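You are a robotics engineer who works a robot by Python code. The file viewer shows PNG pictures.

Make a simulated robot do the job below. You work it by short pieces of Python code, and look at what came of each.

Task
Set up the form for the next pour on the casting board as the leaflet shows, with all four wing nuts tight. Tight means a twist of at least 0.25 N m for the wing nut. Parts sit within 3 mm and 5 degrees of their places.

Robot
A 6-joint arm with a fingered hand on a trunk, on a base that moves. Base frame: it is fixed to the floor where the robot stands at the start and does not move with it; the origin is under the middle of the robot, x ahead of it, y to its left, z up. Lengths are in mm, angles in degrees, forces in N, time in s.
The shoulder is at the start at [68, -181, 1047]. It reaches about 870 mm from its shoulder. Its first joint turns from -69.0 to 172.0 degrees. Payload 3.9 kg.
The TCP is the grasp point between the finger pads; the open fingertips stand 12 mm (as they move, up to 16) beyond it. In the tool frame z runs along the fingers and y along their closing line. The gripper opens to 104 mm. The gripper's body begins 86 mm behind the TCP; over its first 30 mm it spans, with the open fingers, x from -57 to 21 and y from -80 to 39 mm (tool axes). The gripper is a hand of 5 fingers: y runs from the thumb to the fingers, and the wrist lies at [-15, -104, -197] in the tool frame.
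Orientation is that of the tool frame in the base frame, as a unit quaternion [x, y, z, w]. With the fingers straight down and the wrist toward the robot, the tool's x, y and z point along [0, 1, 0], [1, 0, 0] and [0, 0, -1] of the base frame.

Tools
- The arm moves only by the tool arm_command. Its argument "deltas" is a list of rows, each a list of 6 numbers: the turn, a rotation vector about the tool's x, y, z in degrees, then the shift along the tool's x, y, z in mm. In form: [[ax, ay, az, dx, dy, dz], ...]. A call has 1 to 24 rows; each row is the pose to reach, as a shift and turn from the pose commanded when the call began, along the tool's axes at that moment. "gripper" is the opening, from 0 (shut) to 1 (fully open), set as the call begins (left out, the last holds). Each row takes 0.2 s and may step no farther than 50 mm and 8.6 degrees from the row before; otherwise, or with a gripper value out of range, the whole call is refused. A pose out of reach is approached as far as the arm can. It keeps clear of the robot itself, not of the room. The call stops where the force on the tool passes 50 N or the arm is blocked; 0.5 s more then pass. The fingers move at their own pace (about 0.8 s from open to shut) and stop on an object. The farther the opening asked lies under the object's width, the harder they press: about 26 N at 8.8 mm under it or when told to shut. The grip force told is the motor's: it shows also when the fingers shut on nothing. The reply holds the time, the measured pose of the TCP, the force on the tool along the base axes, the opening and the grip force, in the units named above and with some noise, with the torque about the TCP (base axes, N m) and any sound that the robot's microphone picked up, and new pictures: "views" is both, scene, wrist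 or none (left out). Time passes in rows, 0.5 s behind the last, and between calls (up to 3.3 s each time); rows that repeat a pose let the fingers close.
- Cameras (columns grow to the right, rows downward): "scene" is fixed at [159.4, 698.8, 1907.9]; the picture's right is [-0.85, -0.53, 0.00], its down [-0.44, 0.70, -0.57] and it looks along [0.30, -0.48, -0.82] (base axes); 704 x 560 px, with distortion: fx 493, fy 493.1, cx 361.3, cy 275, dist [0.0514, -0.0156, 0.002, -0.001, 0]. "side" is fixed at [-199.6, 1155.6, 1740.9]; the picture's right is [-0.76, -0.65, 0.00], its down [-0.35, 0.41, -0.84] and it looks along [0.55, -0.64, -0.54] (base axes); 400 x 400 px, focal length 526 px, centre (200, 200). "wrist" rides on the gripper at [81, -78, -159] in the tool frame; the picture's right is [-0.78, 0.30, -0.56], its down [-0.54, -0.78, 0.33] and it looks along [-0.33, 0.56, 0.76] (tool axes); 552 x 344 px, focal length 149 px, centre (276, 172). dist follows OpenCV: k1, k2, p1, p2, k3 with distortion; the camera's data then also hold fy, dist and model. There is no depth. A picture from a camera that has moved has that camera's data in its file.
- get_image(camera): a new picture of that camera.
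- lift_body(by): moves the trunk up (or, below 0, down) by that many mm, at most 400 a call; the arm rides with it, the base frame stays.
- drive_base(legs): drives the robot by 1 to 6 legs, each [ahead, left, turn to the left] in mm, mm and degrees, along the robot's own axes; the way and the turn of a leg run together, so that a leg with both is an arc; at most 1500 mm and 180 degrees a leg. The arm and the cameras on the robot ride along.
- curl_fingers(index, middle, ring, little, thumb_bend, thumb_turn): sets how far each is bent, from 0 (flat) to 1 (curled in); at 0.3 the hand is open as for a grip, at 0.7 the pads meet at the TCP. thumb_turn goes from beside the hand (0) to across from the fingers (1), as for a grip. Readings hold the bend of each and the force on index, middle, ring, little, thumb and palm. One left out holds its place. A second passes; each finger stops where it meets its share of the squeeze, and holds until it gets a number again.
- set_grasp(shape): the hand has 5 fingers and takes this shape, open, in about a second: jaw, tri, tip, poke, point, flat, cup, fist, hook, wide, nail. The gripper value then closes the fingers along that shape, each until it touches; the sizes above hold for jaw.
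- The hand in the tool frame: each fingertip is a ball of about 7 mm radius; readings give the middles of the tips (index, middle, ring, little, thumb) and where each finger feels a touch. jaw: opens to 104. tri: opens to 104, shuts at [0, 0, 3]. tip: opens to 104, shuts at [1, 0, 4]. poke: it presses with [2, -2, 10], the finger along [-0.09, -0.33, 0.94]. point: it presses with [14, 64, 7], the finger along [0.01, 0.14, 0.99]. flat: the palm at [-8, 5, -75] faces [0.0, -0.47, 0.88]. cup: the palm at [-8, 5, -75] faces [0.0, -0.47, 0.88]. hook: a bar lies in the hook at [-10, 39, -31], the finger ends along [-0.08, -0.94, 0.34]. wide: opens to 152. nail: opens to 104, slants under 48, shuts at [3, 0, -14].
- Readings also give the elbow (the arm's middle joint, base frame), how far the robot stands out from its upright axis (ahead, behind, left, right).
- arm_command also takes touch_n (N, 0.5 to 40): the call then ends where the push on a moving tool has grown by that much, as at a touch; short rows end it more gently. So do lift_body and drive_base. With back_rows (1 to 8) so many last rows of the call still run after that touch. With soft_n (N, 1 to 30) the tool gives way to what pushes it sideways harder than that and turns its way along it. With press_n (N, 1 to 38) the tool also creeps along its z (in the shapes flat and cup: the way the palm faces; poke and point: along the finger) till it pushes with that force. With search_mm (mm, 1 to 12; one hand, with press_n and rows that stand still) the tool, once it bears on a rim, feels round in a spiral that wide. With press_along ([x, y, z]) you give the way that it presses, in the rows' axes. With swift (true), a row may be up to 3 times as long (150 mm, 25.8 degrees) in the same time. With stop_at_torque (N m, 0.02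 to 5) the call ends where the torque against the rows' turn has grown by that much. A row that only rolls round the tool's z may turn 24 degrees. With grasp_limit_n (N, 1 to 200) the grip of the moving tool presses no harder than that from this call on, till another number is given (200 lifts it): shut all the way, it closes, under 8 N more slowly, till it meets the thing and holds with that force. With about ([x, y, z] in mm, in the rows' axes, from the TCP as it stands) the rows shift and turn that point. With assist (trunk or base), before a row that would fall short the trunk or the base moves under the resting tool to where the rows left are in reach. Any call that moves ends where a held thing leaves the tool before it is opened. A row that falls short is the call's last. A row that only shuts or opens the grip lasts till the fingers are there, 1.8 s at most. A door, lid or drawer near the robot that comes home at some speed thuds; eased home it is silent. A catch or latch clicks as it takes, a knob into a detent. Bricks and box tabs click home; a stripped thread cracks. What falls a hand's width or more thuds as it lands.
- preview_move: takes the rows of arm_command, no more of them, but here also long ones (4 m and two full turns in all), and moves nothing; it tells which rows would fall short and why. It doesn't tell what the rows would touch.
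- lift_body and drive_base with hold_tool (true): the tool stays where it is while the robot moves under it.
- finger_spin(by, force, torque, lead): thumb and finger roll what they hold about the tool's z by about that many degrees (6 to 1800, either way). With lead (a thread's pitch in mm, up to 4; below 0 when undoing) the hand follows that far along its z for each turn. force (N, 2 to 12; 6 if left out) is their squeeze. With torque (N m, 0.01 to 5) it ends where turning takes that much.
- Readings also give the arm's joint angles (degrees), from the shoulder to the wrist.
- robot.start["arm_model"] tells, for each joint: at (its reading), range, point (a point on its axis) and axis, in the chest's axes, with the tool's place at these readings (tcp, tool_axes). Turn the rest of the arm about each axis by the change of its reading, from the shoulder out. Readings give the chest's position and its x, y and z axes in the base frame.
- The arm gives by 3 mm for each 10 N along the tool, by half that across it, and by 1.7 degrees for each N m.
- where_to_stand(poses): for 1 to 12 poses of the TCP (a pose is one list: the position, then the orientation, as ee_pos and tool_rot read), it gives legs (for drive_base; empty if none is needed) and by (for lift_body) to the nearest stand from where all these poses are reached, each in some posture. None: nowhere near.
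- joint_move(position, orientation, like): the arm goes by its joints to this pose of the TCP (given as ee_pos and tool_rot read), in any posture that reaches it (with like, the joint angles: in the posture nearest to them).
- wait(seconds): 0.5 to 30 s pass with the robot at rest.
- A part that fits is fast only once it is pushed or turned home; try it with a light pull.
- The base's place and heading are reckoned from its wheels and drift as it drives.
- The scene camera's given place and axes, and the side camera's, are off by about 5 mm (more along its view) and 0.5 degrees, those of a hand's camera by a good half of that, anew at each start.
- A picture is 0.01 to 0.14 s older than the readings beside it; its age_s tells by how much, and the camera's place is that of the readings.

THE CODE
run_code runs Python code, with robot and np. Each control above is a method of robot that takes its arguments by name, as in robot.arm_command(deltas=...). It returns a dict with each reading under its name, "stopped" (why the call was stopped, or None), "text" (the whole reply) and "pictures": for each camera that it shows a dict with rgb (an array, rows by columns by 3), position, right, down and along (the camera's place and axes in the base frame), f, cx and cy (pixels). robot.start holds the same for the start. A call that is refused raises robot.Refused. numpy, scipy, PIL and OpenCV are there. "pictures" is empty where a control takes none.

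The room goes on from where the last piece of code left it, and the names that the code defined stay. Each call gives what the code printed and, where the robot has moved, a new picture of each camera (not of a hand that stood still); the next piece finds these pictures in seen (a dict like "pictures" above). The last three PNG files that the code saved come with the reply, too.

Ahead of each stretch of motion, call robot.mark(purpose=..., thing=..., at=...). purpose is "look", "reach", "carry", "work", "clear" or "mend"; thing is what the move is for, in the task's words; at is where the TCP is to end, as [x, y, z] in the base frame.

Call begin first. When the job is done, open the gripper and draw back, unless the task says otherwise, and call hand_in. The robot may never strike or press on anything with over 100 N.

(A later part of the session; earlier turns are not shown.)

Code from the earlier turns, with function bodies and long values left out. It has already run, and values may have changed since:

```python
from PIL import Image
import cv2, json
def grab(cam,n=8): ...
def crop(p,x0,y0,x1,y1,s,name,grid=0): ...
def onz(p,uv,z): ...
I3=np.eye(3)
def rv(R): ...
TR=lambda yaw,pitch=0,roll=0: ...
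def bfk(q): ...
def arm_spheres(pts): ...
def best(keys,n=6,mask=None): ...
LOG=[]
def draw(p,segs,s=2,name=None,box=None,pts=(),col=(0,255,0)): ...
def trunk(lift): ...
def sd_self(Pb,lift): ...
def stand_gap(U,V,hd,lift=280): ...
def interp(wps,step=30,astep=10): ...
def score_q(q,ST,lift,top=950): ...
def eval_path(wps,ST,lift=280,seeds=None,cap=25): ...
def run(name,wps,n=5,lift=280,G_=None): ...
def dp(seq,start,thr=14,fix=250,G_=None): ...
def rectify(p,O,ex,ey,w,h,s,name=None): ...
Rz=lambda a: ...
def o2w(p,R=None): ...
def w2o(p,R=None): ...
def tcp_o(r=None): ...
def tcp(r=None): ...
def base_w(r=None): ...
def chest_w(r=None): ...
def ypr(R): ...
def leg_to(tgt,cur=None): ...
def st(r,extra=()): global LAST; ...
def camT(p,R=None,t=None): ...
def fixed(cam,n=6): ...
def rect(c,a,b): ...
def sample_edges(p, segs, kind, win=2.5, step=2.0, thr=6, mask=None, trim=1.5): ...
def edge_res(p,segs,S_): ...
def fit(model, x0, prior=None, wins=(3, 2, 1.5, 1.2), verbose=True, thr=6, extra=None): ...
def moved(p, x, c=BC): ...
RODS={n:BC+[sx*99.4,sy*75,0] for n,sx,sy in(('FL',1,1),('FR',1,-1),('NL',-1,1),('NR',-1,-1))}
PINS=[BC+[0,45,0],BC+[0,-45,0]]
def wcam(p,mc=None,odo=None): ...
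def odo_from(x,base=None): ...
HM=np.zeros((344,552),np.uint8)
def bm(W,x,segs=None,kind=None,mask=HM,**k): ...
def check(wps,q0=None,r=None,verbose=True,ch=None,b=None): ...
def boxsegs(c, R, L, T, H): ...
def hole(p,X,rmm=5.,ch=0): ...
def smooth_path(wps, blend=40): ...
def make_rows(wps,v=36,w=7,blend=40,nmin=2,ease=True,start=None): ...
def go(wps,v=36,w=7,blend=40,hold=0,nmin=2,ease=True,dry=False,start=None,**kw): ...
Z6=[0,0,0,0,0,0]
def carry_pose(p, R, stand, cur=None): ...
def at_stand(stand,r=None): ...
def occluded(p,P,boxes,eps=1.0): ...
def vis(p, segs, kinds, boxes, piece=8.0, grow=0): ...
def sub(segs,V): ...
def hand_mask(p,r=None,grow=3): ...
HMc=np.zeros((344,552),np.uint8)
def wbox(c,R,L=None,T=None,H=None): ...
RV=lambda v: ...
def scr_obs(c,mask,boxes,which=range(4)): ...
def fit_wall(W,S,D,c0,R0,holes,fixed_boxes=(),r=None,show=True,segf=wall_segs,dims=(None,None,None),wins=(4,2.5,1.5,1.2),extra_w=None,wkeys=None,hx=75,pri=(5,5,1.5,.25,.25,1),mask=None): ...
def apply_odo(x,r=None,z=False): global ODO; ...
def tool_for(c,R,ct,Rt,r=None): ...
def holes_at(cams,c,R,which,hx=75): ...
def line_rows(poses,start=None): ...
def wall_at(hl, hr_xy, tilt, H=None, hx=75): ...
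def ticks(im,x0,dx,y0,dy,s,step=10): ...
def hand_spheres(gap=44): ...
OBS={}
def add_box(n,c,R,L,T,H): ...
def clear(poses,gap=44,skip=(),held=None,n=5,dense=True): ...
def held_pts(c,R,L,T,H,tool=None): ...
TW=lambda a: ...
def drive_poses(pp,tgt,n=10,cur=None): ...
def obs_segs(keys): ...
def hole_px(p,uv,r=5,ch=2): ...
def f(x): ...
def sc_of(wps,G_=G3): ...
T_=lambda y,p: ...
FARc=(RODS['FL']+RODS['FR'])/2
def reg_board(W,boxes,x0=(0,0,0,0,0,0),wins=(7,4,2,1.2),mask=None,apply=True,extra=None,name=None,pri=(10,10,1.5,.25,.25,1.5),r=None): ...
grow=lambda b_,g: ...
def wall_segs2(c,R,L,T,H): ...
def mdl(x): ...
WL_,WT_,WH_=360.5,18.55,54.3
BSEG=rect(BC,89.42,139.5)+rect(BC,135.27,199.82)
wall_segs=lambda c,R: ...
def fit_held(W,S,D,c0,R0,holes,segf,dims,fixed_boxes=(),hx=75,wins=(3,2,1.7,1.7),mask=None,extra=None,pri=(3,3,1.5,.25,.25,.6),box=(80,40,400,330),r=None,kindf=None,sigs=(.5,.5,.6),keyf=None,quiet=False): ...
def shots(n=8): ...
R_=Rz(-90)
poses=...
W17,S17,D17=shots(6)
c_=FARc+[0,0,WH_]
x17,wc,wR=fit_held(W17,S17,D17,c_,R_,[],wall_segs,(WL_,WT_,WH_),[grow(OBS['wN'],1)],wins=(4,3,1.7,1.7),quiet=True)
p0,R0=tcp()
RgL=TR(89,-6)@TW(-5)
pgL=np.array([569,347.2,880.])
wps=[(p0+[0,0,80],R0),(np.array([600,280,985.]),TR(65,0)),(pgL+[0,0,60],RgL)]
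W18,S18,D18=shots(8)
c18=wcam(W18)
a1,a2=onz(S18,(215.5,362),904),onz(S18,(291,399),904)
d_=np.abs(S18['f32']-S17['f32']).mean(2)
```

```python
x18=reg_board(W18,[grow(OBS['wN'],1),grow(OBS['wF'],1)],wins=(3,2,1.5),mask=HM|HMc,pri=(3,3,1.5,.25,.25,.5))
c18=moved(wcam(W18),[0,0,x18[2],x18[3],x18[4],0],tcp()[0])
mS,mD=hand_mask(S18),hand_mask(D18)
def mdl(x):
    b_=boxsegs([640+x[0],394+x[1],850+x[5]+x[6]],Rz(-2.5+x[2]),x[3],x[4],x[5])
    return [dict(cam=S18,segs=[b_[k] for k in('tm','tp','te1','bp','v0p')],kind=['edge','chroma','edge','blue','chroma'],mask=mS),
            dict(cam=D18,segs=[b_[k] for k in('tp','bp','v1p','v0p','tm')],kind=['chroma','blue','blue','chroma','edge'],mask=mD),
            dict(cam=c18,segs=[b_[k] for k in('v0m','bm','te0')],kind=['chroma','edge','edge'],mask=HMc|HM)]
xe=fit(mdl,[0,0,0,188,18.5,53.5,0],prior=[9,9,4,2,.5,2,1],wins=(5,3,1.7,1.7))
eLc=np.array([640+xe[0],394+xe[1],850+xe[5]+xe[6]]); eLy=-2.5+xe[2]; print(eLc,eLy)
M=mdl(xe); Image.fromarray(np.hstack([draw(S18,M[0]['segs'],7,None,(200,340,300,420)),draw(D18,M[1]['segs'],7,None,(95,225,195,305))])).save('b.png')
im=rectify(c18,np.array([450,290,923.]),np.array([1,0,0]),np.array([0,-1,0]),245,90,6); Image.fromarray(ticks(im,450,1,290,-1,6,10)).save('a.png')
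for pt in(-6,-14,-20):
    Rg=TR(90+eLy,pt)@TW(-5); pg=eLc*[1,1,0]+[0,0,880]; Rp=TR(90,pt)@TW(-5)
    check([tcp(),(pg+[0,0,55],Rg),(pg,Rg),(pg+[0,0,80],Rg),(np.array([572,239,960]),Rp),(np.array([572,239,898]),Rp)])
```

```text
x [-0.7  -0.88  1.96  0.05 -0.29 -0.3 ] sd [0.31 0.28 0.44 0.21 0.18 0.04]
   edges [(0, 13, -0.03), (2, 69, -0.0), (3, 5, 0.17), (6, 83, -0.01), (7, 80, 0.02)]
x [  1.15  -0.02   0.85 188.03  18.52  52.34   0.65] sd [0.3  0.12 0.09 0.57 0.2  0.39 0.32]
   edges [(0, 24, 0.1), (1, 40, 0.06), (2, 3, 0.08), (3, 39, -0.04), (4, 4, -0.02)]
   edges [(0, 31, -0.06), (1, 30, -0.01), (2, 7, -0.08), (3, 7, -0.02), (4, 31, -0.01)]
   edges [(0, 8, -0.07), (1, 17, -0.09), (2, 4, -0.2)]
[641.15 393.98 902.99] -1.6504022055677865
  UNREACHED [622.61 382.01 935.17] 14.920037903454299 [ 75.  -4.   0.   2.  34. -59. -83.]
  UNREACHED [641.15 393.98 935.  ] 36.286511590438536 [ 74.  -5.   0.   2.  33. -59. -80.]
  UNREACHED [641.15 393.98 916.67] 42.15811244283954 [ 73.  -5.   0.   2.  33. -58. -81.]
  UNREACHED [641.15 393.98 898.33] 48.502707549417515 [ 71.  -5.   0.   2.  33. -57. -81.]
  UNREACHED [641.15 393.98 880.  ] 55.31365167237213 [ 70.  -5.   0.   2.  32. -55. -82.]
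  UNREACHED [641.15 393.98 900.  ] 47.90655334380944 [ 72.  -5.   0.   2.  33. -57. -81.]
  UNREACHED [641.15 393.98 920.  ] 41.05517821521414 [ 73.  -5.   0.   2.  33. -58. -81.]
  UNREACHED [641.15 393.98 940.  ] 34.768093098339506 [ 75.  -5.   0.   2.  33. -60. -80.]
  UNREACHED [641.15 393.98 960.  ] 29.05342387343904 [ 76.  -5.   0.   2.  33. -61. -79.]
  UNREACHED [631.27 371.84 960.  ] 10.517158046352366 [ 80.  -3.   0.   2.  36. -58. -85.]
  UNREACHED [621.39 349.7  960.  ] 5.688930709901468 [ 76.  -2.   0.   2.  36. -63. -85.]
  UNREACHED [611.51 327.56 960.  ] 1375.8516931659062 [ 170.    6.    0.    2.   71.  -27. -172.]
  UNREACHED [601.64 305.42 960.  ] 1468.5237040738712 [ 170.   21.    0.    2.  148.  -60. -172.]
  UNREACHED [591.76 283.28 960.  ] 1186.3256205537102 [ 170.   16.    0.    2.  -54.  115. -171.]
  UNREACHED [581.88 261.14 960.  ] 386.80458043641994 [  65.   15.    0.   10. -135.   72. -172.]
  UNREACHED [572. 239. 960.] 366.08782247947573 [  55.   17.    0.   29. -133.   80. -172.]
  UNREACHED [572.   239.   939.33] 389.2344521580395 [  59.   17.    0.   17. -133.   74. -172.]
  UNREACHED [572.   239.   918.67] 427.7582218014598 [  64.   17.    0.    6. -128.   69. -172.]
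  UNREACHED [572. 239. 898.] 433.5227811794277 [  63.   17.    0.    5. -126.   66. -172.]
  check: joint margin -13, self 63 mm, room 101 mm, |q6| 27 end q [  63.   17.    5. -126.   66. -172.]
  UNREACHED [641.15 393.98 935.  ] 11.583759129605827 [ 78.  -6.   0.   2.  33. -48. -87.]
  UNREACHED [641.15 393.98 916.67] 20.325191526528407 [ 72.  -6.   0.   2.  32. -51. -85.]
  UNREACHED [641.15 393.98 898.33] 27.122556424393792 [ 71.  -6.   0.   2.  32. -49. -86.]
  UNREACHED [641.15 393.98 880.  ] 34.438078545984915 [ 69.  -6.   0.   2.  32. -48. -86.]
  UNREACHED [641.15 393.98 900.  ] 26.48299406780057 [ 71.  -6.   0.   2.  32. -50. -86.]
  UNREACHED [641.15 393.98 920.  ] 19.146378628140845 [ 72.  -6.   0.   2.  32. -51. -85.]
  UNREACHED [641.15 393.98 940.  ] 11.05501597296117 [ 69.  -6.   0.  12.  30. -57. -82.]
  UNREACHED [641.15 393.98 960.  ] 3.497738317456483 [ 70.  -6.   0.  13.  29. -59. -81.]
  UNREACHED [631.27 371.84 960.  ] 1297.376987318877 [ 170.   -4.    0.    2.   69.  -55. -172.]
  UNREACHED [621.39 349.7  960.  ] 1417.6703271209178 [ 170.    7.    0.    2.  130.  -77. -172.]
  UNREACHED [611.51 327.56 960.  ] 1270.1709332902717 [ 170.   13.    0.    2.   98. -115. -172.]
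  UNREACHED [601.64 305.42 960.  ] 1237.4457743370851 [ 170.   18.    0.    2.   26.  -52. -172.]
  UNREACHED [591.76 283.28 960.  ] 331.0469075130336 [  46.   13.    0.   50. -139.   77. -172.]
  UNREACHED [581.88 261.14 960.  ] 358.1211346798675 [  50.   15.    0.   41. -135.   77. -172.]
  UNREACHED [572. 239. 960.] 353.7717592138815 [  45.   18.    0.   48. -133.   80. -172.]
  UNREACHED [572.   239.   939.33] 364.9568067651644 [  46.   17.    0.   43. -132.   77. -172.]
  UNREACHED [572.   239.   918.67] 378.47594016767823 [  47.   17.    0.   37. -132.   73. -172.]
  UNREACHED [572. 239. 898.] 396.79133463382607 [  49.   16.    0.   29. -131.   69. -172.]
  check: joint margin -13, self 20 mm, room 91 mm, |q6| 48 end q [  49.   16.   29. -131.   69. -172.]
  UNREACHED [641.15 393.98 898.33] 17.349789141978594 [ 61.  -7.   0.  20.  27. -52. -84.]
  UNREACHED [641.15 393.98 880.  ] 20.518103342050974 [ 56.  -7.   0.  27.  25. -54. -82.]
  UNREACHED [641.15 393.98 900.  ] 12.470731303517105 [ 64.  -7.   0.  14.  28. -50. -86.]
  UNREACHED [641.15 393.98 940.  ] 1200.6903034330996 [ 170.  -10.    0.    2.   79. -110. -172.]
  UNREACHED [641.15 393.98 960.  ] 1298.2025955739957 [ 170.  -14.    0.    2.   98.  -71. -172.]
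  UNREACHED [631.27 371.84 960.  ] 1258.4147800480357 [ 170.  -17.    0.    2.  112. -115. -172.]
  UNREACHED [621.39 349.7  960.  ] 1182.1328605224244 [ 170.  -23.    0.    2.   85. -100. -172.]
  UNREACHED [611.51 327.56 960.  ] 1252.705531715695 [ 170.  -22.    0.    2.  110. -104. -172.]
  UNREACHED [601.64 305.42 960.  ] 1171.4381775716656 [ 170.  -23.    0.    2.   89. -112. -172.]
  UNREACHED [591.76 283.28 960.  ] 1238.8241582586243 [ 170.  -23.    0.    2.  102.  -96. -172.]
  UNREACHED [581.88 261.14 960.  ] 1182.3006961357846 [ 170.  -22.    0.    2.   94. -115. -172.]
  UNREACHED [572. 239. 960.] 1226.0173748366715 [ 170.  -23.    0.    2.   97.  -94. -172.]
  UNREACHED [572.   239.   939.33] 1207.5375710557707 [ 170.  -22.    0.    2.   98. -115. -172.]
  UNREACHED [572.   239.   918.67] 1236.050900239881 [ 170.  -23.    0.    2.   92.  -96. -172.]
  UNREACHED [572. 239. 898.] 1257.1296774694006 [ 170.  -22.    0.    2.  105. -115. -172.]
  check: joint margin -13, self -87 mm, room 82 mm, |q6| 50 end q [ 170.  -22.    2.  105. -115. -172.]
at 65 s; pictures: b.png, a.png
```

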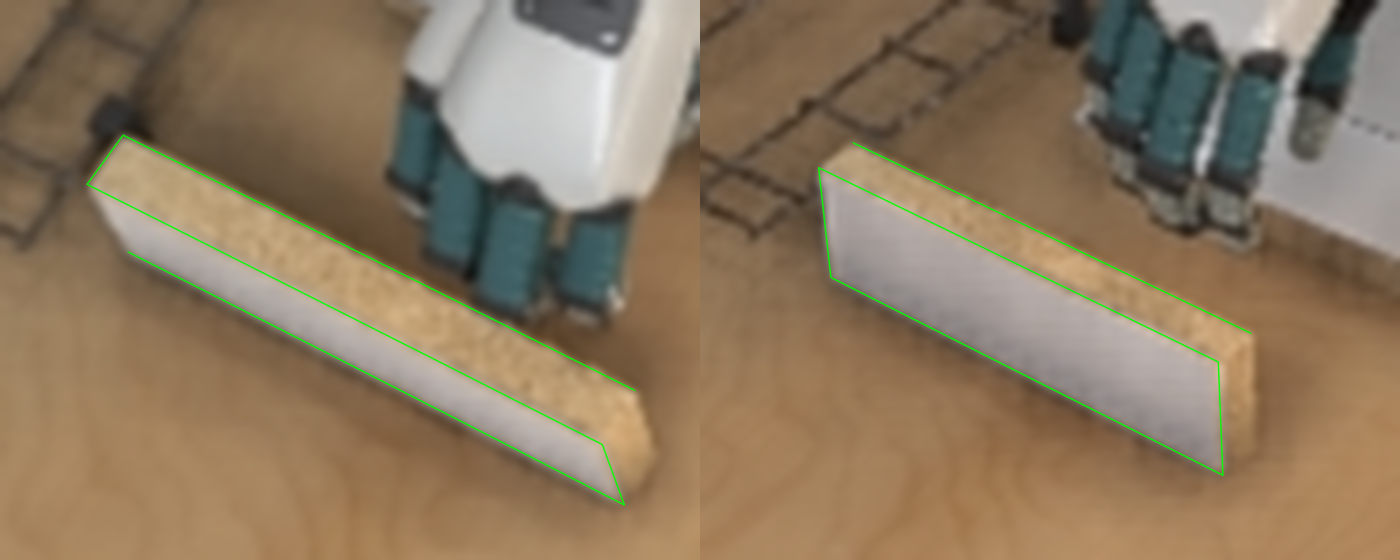

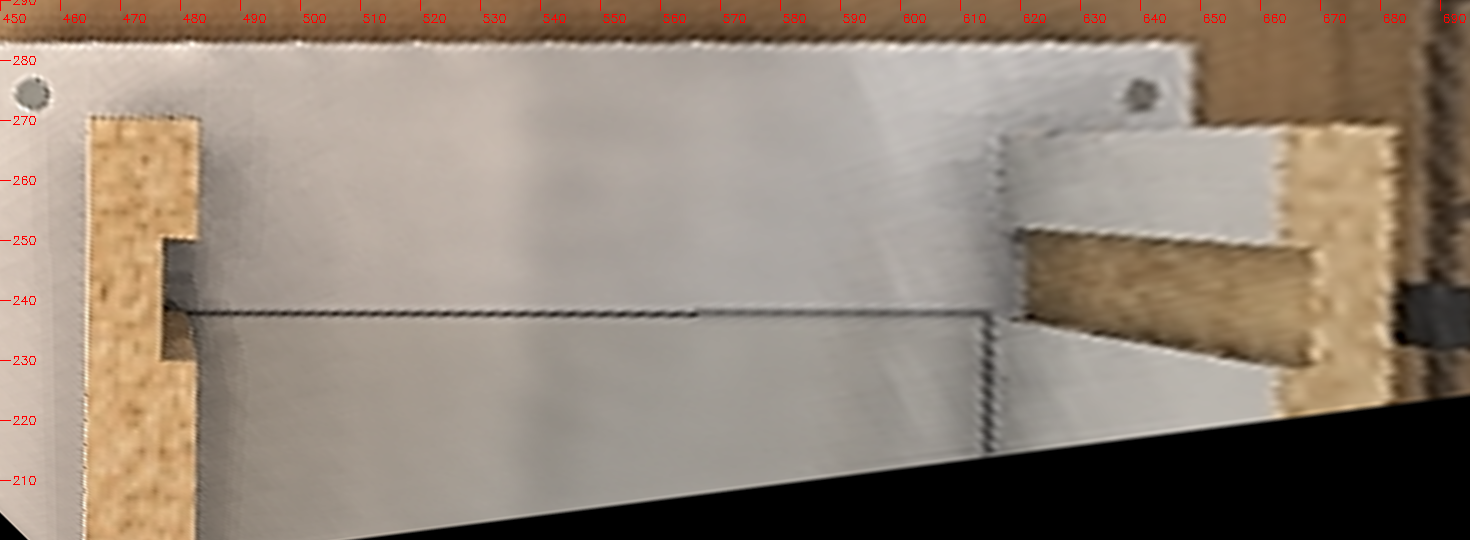

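```python
add_box('eL',eLc,Rz(eLy),188,18.5,53)
G3=np.array([(U,V,h) for U in range(-60,161,20) for V in range(140,401,20) for h in range(0,46,4)],float); G3=G3[stand_gap(*G3.T)>25]
T_=lambda y,p: TR(y,p)@TW(-5)
SR={pr:sc_of([((538,-421,882),T_(-88.5,pr)),((538,-421,965),T_(-88.5,pr)),((572,-59,965),T_(-90,pr)),((572,-59,900),T_(-90,pr))],G3) for pr in(12,18,25)}
for pl in (-6,-12):
    sL=sc_of([((641,394,880),T_(88.4,pl)),((641,394,960),T_(88.4,pl)),((572,239,960),T_(90,pl)),((572,239,898),T_(90,pl))],G3)
    for pr,sR in SR.items():
        s_=np.minimum(sL,sR); 
        for i in np.argsort(-s_)[:3]: print(pl,pr,G3[i],sL[i].round(),sR[i].round())
```

```text
-6 12 [ 40. 280.  16.] 12.0 12.0
-6 12 [ 40. 260.  16.] 12.0 12.0
-6 12 [ 60. 300.  12.] 9.0 9.0
-6 18 [ 60. 300.  12.] 9.0 18.0
-6 18 [ 40. 280.  12.] 8.0 19.0
-6 18 [ 60. 280.  12.] 4.0 18.0
-6 25 [ 40. 300.  12.] 10.0 14.0
-6 25 [ 60. 320.  12.] 9.0 11.0
-6 25 [ 60. 300.  12.] 9.0 24.0
-12 12 [ 20. 260.  16.] 11.0 14.0
-12 12 [ 40. 280.  16.] 10.0 12.0
-12 12 [  0. 260.  20.] 8.0 9.0
-12 18 [ 20. 280.  16.] 15.0 14.0
-12 18 [ 20. 260.  16.] 11.0 18.0
-12 18 [  0. 260.  20.] 8.0 17.0
-12 25 [ 20. 280.  16.] 15.0 22.0
-12 25 [ 20. 260.  16.] 11.0 23.0
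-12 25 [ 40. 300.  12.] 10.0 14.0
at 65 s; pictures: none, as the robot has not moved
```

```python
HOME3=(22,280,16.5)
RgL=TR(90+eLy,-12)@TW(-5); pgL=eLc*[1,1,0]+[0,0,880]
clear(drive_poses(tcp(),HOME3),gap=39)
robot.mark(purpose='reach',thing='left end wall of the form',at=w2o(pgL).tolist())
r=st(robot.drive_base(legs=[leg_to(HOME3)]))
W19,S19,D19=shots(6)
x19=reg_board(W19,[grow(OBS['wN'],1),grow(OBS['wF'],1)],wins=(7,4,2,1.5),mask=HM|HMc)
c19=wcam(W19); draw(c19,obs_segs(('eL','wN','wF'))+BSEG,3,'a.png',(0,60,420,344))
print(tcp()[0],base_w())
```

```text
least gap of the base 176
  clear: [('eL', 22, [5, 26, 4]), ('wF', 61, [0, -37, -20]), ('board', 64, [0, -26, 3]), ('table', 75, [5, 26, 4]), ('wN', 90, [0, -37, -20])]
stop: None | t 66.3 | tcp [633.6 361.4 936.4] ypr [88.47 -5.95  0.41] | F [0.2, 0.1, 0.6] M [-0.02, -0.02, 0.0] | gap 39.8 grip 0.0 [0.0, 0.0, 0.1, 0.1, 0.0, 0.0] | q [43.5, -4.8, 0.0, 61.1, 28.4, -85.5, -68.7] | base [ 22.2 281.3  16.3]
x [ 0.28 -0.26  3.23  1.01 -0.03  0.14] sd [0.47 0.72 1.02 0.54 0.16 0.03]
   edges [(0, 12, 0.07), (3, 110, 0.02), (4, 7, 0.05), (6, 5, 0.15), (7, 134, -0.04)]
[633.86 361.13 936.4 ] [ 22.63 279.55  16.44]
at 66 s; pictures: scene, wrist, side, a.png
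```

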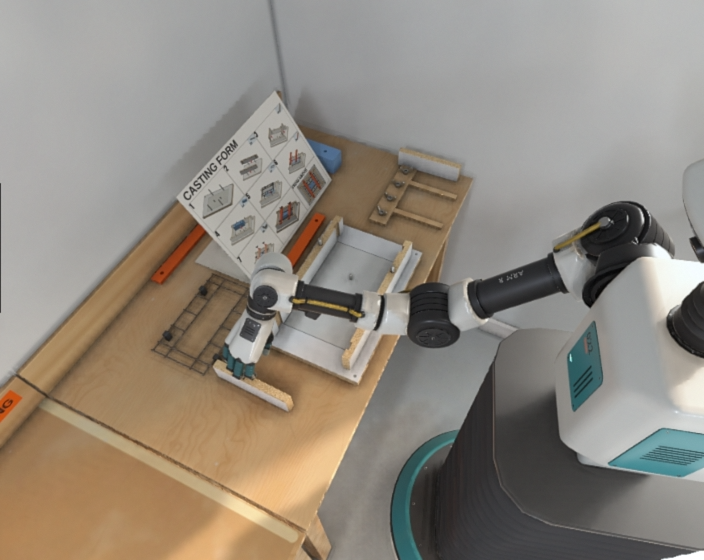

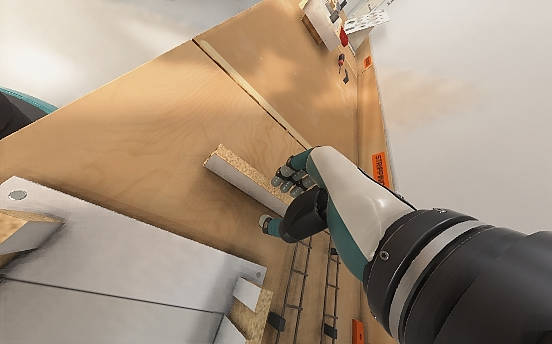

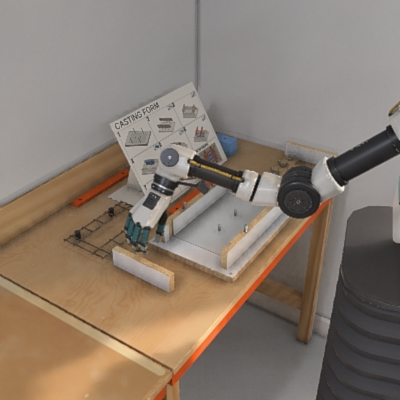

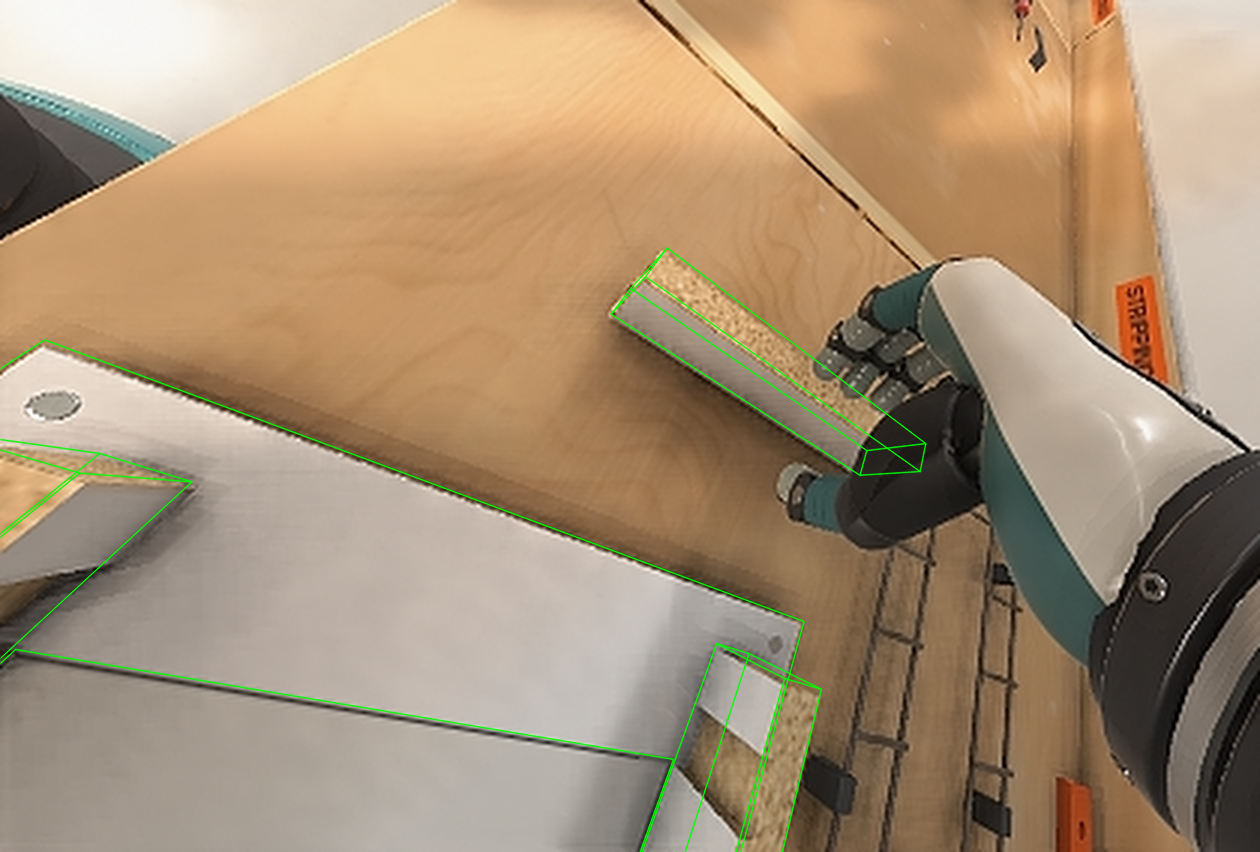

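```python
wps=[(pgL+[0,0,54],RgL),(pgL,RgL)]
clear([tcp()]+wps,gap=39)
r=go(wps,v=22,blend=16)
c20=wcam(grab('wrist',4)); draw(c20,obs_segs(('eL',)),4,'a.png',(120,80,380,290))
```

```text
clear: [('eL', 10, [5, 26, 4]), ('table', 18, [5, 26, 4]), ('wF', 62, [0, -37, -20]), ('board', 65, [0, -37, -20]), ('mesh', 66, [-43, 28, -13])]
  check: joint margin 15, self 63 mm, room 80 mm, |q6| 71 end q [ 46.  -8.  46.  27. -71. -80.]
stop: None | t 68.2 | tcp [640.4 392.6 880.9] ypr [ 93.19 -11.91   0.85] | F [0.5, 0.1, 0.3] M [0.03, -0.06, -0.03] | gap 39.8 grip 0.1 [0.1, 0.0, 0.1, 0.0, 0.1, 0.1] | q [46.0, -7.7, 0.0, 45.6, 26.9, -71.2, -80.3] | base [ 22.5 279.5  16.4]
    joints allow a turn about the tool's z of : [40.0, -10.0]
at 68 s; pictures: scene, wrist, side, a.png
```

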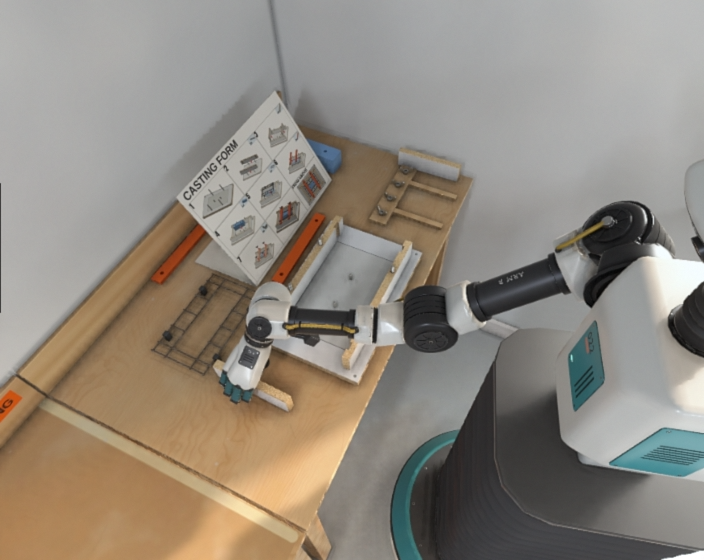

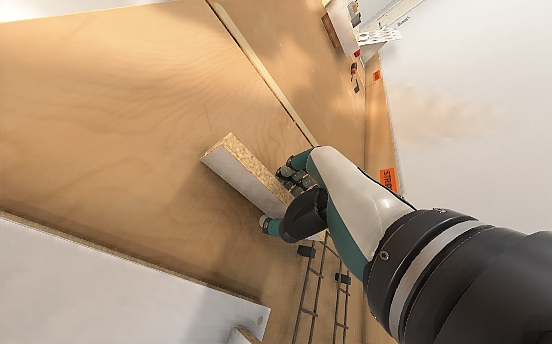

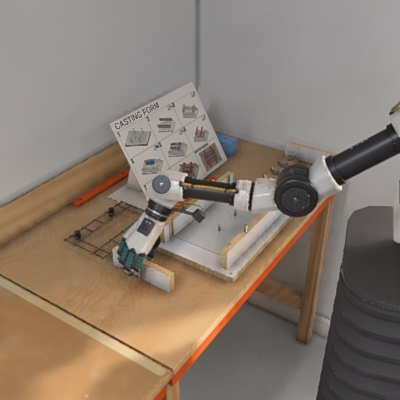

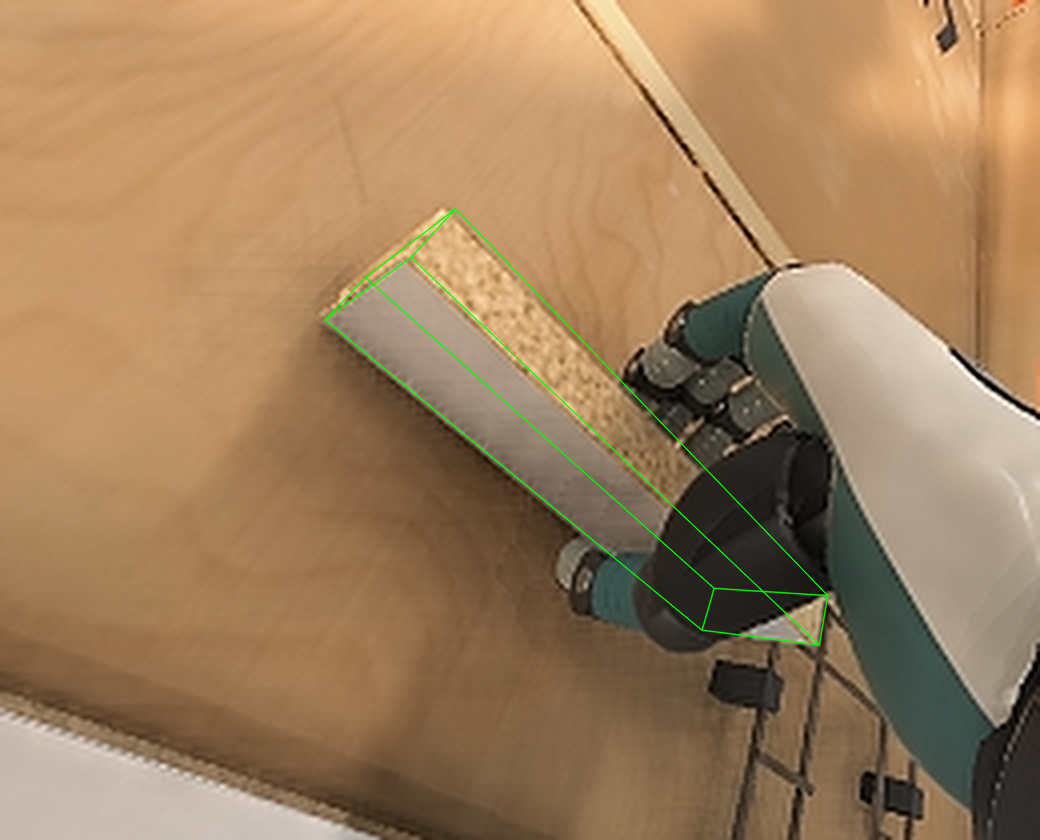

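```python
p0,R0=tcp()
r=st(robot.arm_command(deltas=line_rows([(p0+[0,1,-6],R0)])))
r=st(robot.arm_command(deltas=[Z6],gripper=0))
p0,R0=tcp(); HELD=held_pts(eLc,Rz(eLy),188,19,53); hz=p0[2]-850
GL=np.array([572.8,239.4,868.]); RpL=TR(89.64,-12)@TW(-5)
wps=[(p0+[0,0,92],R0),(GL+[0,10,hz+80],RpL),(GL+[0,0,hz+68],RpL)]
clear([(p0,R0)]+wps,gap=12,held=HELD,skip=('eL','table'))
robot.mark(purpose='carry',thing='left end wall, into the left grooves',at=w2o(GL+[0,0,hz]).tolist())
r=go(wps,v=28,blend=35,hold=1)
W21,S21,D21=shots(8)
EL_,ET_,EH_=188.,18.55,53.
end_segs=lambda c,R: boxsegs(c,R,EL_,ET_,EH_)
c_=GL+[0,0,68+EH_]
draw(wcam(W21),list(end_segs(c_,I3).values())+obs_segs(('wN','wF')),4,'a.png',(80,60,400,344))
```

```text
stop: None | t 68.7 | tcp [640.6 392.9 874.3] ypr [ 93.31 -11.79   0.85] | F [-0.7, -0.3, 0.0] M [0.01, 0.0, -0.04] | gap 39.8 grip 0.0 [0.1, 0.0, 0.0, 0.0, 0.1, 0.1] | q [46.3, -7.7, 0.0, 43.8, 27.2, -69.9, -80.9] | base [ 22.5 279.5  16.4]
    joints allow a turn about the tool's z of : [40.0, -10.0]
stop: None | t 70.2 | tcp [640.6 392.9 874.4] ypr [ 93.32 -11.92   0.87] | F [0.2, 0.0, 0.0] M [0.0, -0.03, -0.01] | gap 13.0 grip 25.9 [13.4, 5.2, 3.8, 0.0, 22.4, 0.1] | q [46.3, -7.7, 0.0, 43.9, 27.2, -70.0, -81.0] | base [ 22.5 279.5  16.4]
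    mean force : [-0.15, 0.06, 0.09]
    touch : [[6.4, 9.2, 4.5], [-10.4, 6.9, 2.9], [-27.1, 5.4, 1.6], None, [0.5, -10.7, 2.5]]
    joints allow a turn about the tool's z of : [40.0, -10.0]
  clear: [('wF', 13, 'held'), ('wN', 13, 'held'), ('mesh', 15, 'held'), ('rodFL', 61, 'held'), ('rodNL', 62, 'held')]
  check: joint margin 15, self 29 mm, room 73 mm, |q6| 70 end q [ 25.  10.  96.  43. -99. -69.]
stop: None | t 73.1 | tcp [572.8 240.3 961.6] ypr [ 94.62 -11.89   1.12] | F [0.9, -0.4, -2.3] M [-0.02, -0.01, 0.0] | gap 10.8 grip 25.8 [15.5, 6.8, 3.4, 0.0, 25.7, 0.0] | q [25.2, 8.8, 0.0, 96.4, 41.8, -99.3, -69.2] | base [ 22.5 279.5  16.4]
    touch : [[6.7, 10.2, 4.7], [-11.4, 7.3, 3.2], [-27.1, 4.6, -0.2], None, [1.9, -10.0, 2.8]]
    joints allow a turn about the tool's z of : [70.0, -30.0]
at 73 s; pictures: scene, wrist, side, a.png
```

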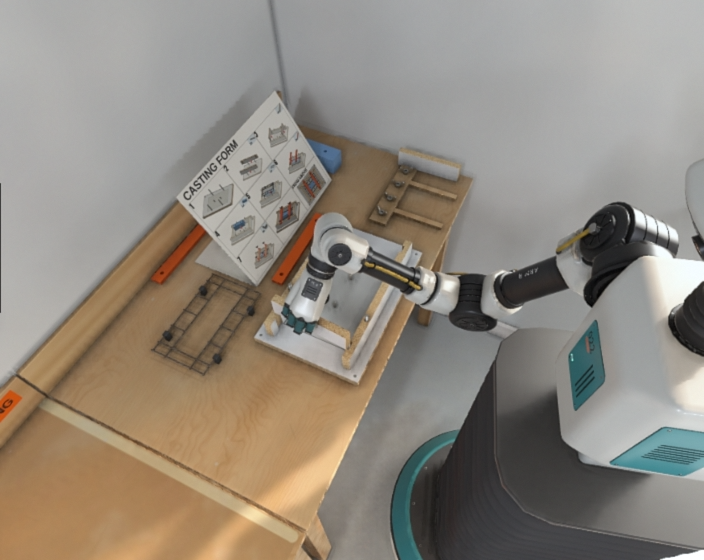

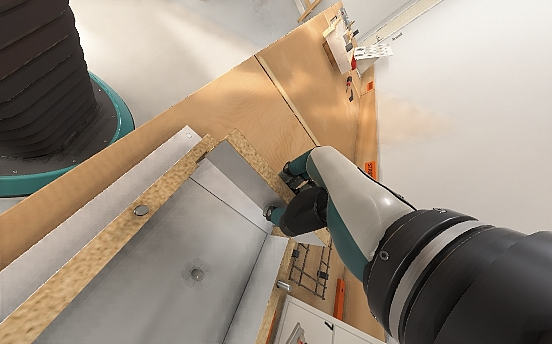

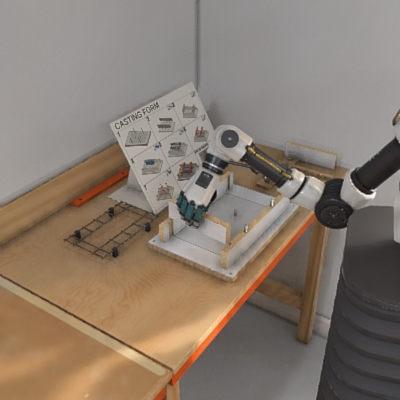

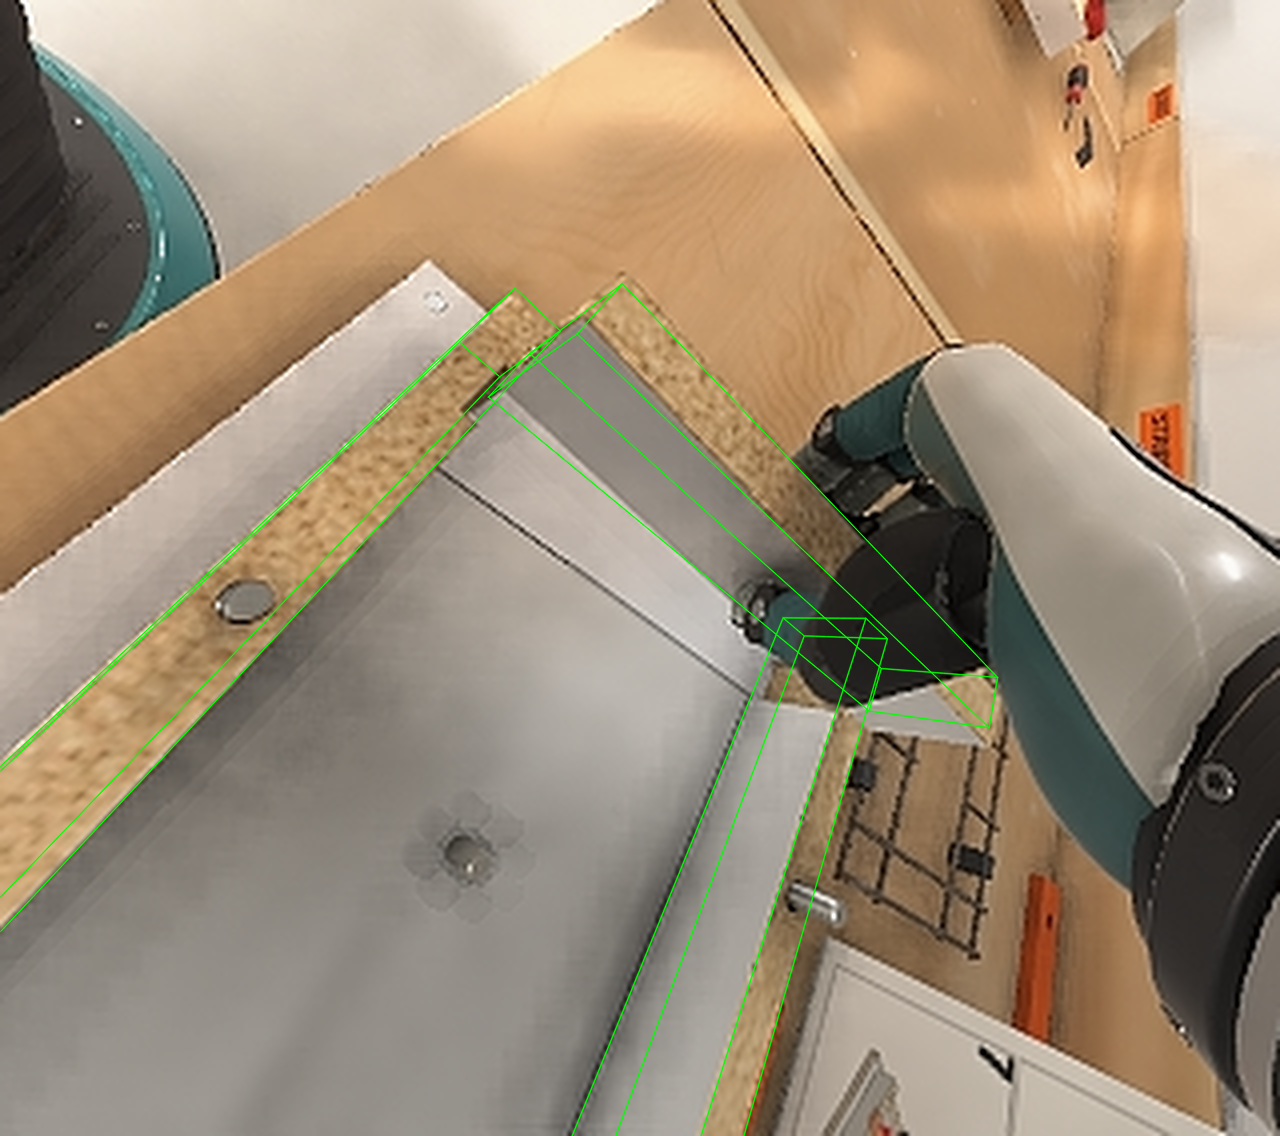

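```python
WN=(np.array([472.4,90.6,922.7]),Rz(90-.52)); WF=(np.array([670.9,89.5,922.7]),Rz(-90-.6))
OBS['wN']=wbox(*WN,WL_,WT_,54.7); OBS['wF']=wbox(*WF,WL_,WT_,54.7)
def form_extra():
    sg=[];kd=[]
    for w_ in(WN,WF):
        b_=wall_segs(*w_)
        for k in('tp','tm','tm0','tm1','te0','te1'): sg.append(b_[k]); kd.append('chroma')
    return sg,kd
FB=[OBS['wN'],OBS['wF']]
c_=GL+[0,1,68+EH_+1]
x21,wc,wR=fit_held(W21,S21,D21,c_,Rz(-4),[],end_segs,(EL_,ET_,EH_),FB,wins=(5,3,1.7,1.7),extra=form_extra(),box=(80,60,400,344))
print(wc,np.degrees(rv(wR)),'bottom ends',[ (wc+wR@[s_*94,0,-EH_]).round(1) for s_ in(-1,1)])
```

```text
x [ 0.21  2.52 -0.4  -0.08 -0.17 -0.02 -0.87  0.25 -0.66 -0.02 -1.72 -0.  ] sd [0.07 0.23 0.18 0.1  0.03 0.03 0.15 0.16 0.21 0.15 0.14 0.08]
   edges [(0, 56, -0.02), (2, 47, -0.11), (5, 114, -0.08), (6, 9, 0.22), (7, 137, 0.17), (8, 117, -0.17), (12, 12, -0.29), (13, 52, -0.04)]
   edges [(0, 3, -0.37), (1, 49, 0.05), (2, 39, -0.0), (4, 2, 0.11), (5, 6, -0.33), (6, 12, 0.2), (7, 7, -0.47), (8, 11, 0.13)]
   edges [(0, 19, -0.04), (1, 15, -0.12), (2, 18, -0.02), (4, 2, -1.35), (5, 2, 0.5), (6, 4, 0.24), (7, 5, 0.56), (8, 5, 0.41)]
   edges [(0, 13, 0.0), (1, 14, -0.05), (2, 23, 0.51), (3, 2, 0.18), (5, 1, -1.56), (6, 4, -0.11), (7, 7, -0.05), (8, 7, -0.19)]
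[['tp', 'tm', 'bm', 'te1', 'te0', 'be0', 'v1m', 'v0p', 'v0m'], ['tp', 'tm', 'bp', 'te1', 'te0', 'be0', 'v1p', 'v0p', 'v0m'], ['tp', 'tm', 'bp', 'te1', 'te0', 'be0', 'v1p', 'v0p', 'v0m']]
[571.93 240.65 989.34] [ 0.04 -1.72 -4.  ] bottom ends [array([479.8, 247.2, 933.5]), array([667.2, 234.1, 939.2])]
at 73 s; pictures: a.png, b.png
```

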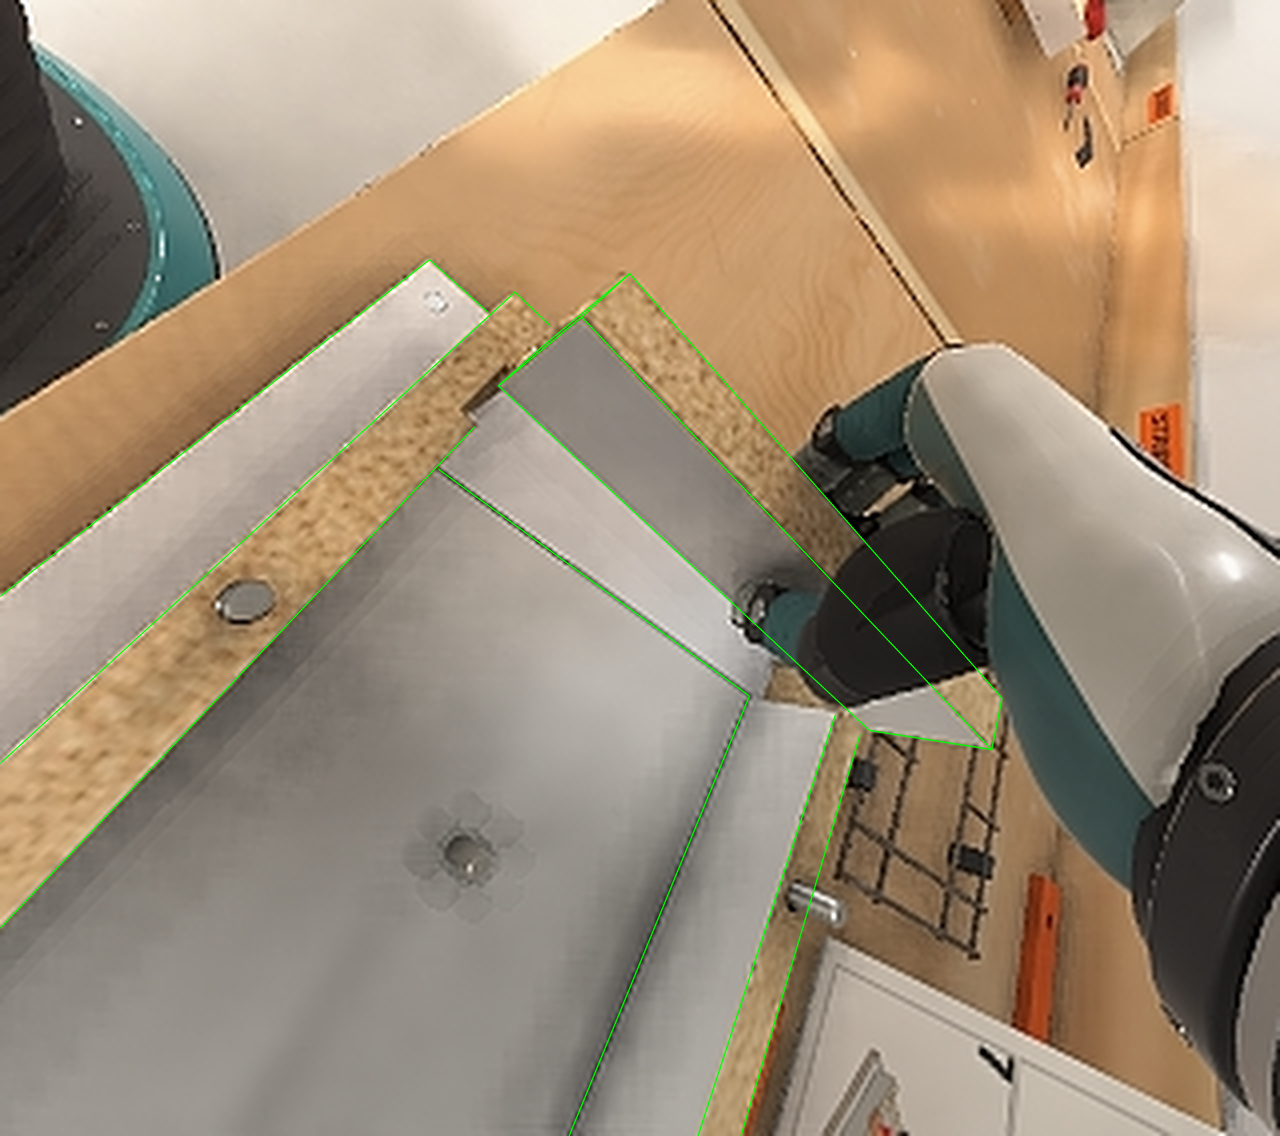

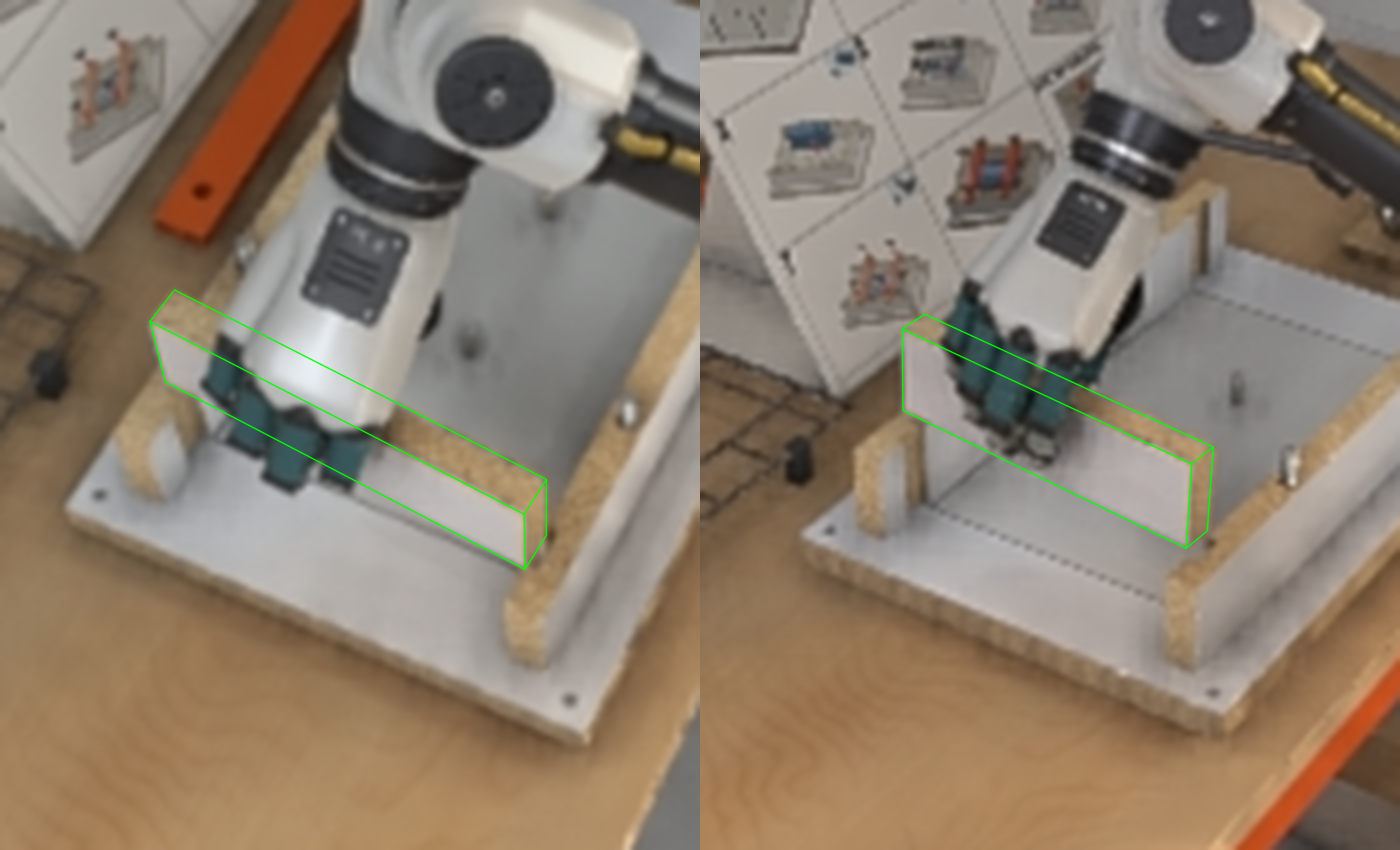

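```python
apply_odo(x21); EL_=188.6
RL=Rz(-.36)
tg=tool_for(wc,wR,GL+[0,0,58.5+EH_],RL)
r=go([tg],v=5,w=1.2,nmin=3,hold=1)
W22,S22,D22=shots(8)
x22,wc,wR=fit_held(W22,S22,D22,GL+[0,0,58.5+EH_],RL,[],end_segs,(EL_,ET_,EH_),FB,wins=(3,2,1.7,1.7),extra=form_extra(),box=(80,60,400,344))
print(wc,np.degrees(rv(wR)),'bottom ends',[ (wc+wR@[s_*94,0,-EH_]).round(1) for s_ in(-1,1)])
crop(W22,180,115,260,195,14,'c.png',10)
```

```text
check: joint margin 15, self 42 mm, room 95 mm, |q6| 99 end q [  27.   10.   92.   45. -100.  -73.]
stop: None | t 74.3 | tcp [572.9 241.  949.6] ypr [ 98.03 -10.29   1.03] | F [-0.4, 0.0, -1.5] M [0.01, 0.01, 0.0] | gap 10.8 grip 26.5 [14.6, 6.4, 3.5, 0.0, 24.6, 0.0] | q [26.6, 9.4, 0.0, 92.4, 44.0, -100.4, -72.6] | base [ 22.7 282.2  16.4]
    touch : [[7.3, 10.1, 3.9], [-10.8, 6.4, 2.9], [-27.1, 4.6, 0.2], None, [-0.1, -10.2, 3.7]]
    joints allow a turn about the tool's z of : [80.0, -20.0]
x [ 0.16 -1.11  0.55 -0.2  -0.14  0.07  0.84 -0.14 -0.29  0.22  0.09  0.25] sd [0.06 0.22 0.17 0.1  0.03 0.03 0.15 0.15 0.2  0.15 0.14 0.08]
   edges [(0, 55, -0.01), (3, 50, -0.04), (6, 114, -0.09), (7, 8, 0.23), (8, 131, 0.18), (9, 129, -0.17), (13, 16, -0.35), (14, 50, -0.03)]
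   edges [(0, 6, -0.38), (1, 49, 0.06), (2, 38, 0.02), (5, 3, -0.88), (6, 13, 0.2), (7, 6, -0.69), (8, 11, -0.03)]
   edges [(0, 19, -0.01), (1, 14, -0.06), (2, 20, 0.04), (4, 3, -1.16), (5, 3, 0.14), (6, 4, -0.06), (7, 5, 0.32), (8, 4, 0.54)]
   edges [(0, 14, -0.03), (1, 13, -0.07), (2, 23, 0.45), (3, 2, 0.0), (5, 2, 0.0), (6, 6, -0.26), (7, 8, 0.17), (8, 7, -0.07)]
[['tp', 'tm', 'bm', 'te1', 'te0', 'be0', 'v1m', 'v0p', 'v0m'], ['tp', 'tm', 'bp', 'te1', 'te0', 'be0', 'v1p', 'v0p', 'v0m'], ['tp', 'tm', 'bp', 'te1', 'te0', 'be0', 'v1p', 'v0p', 'v0m']]
[573.64 239.26 979.21] [ 0.22  0.09 -0.11] bottom ends [array([479.6, 239.7, 926.4]), array([667.6, 239.3, 926.1])]
at 74 s; pictures: scene, wrist, side, a.png, b.png, c.png
```

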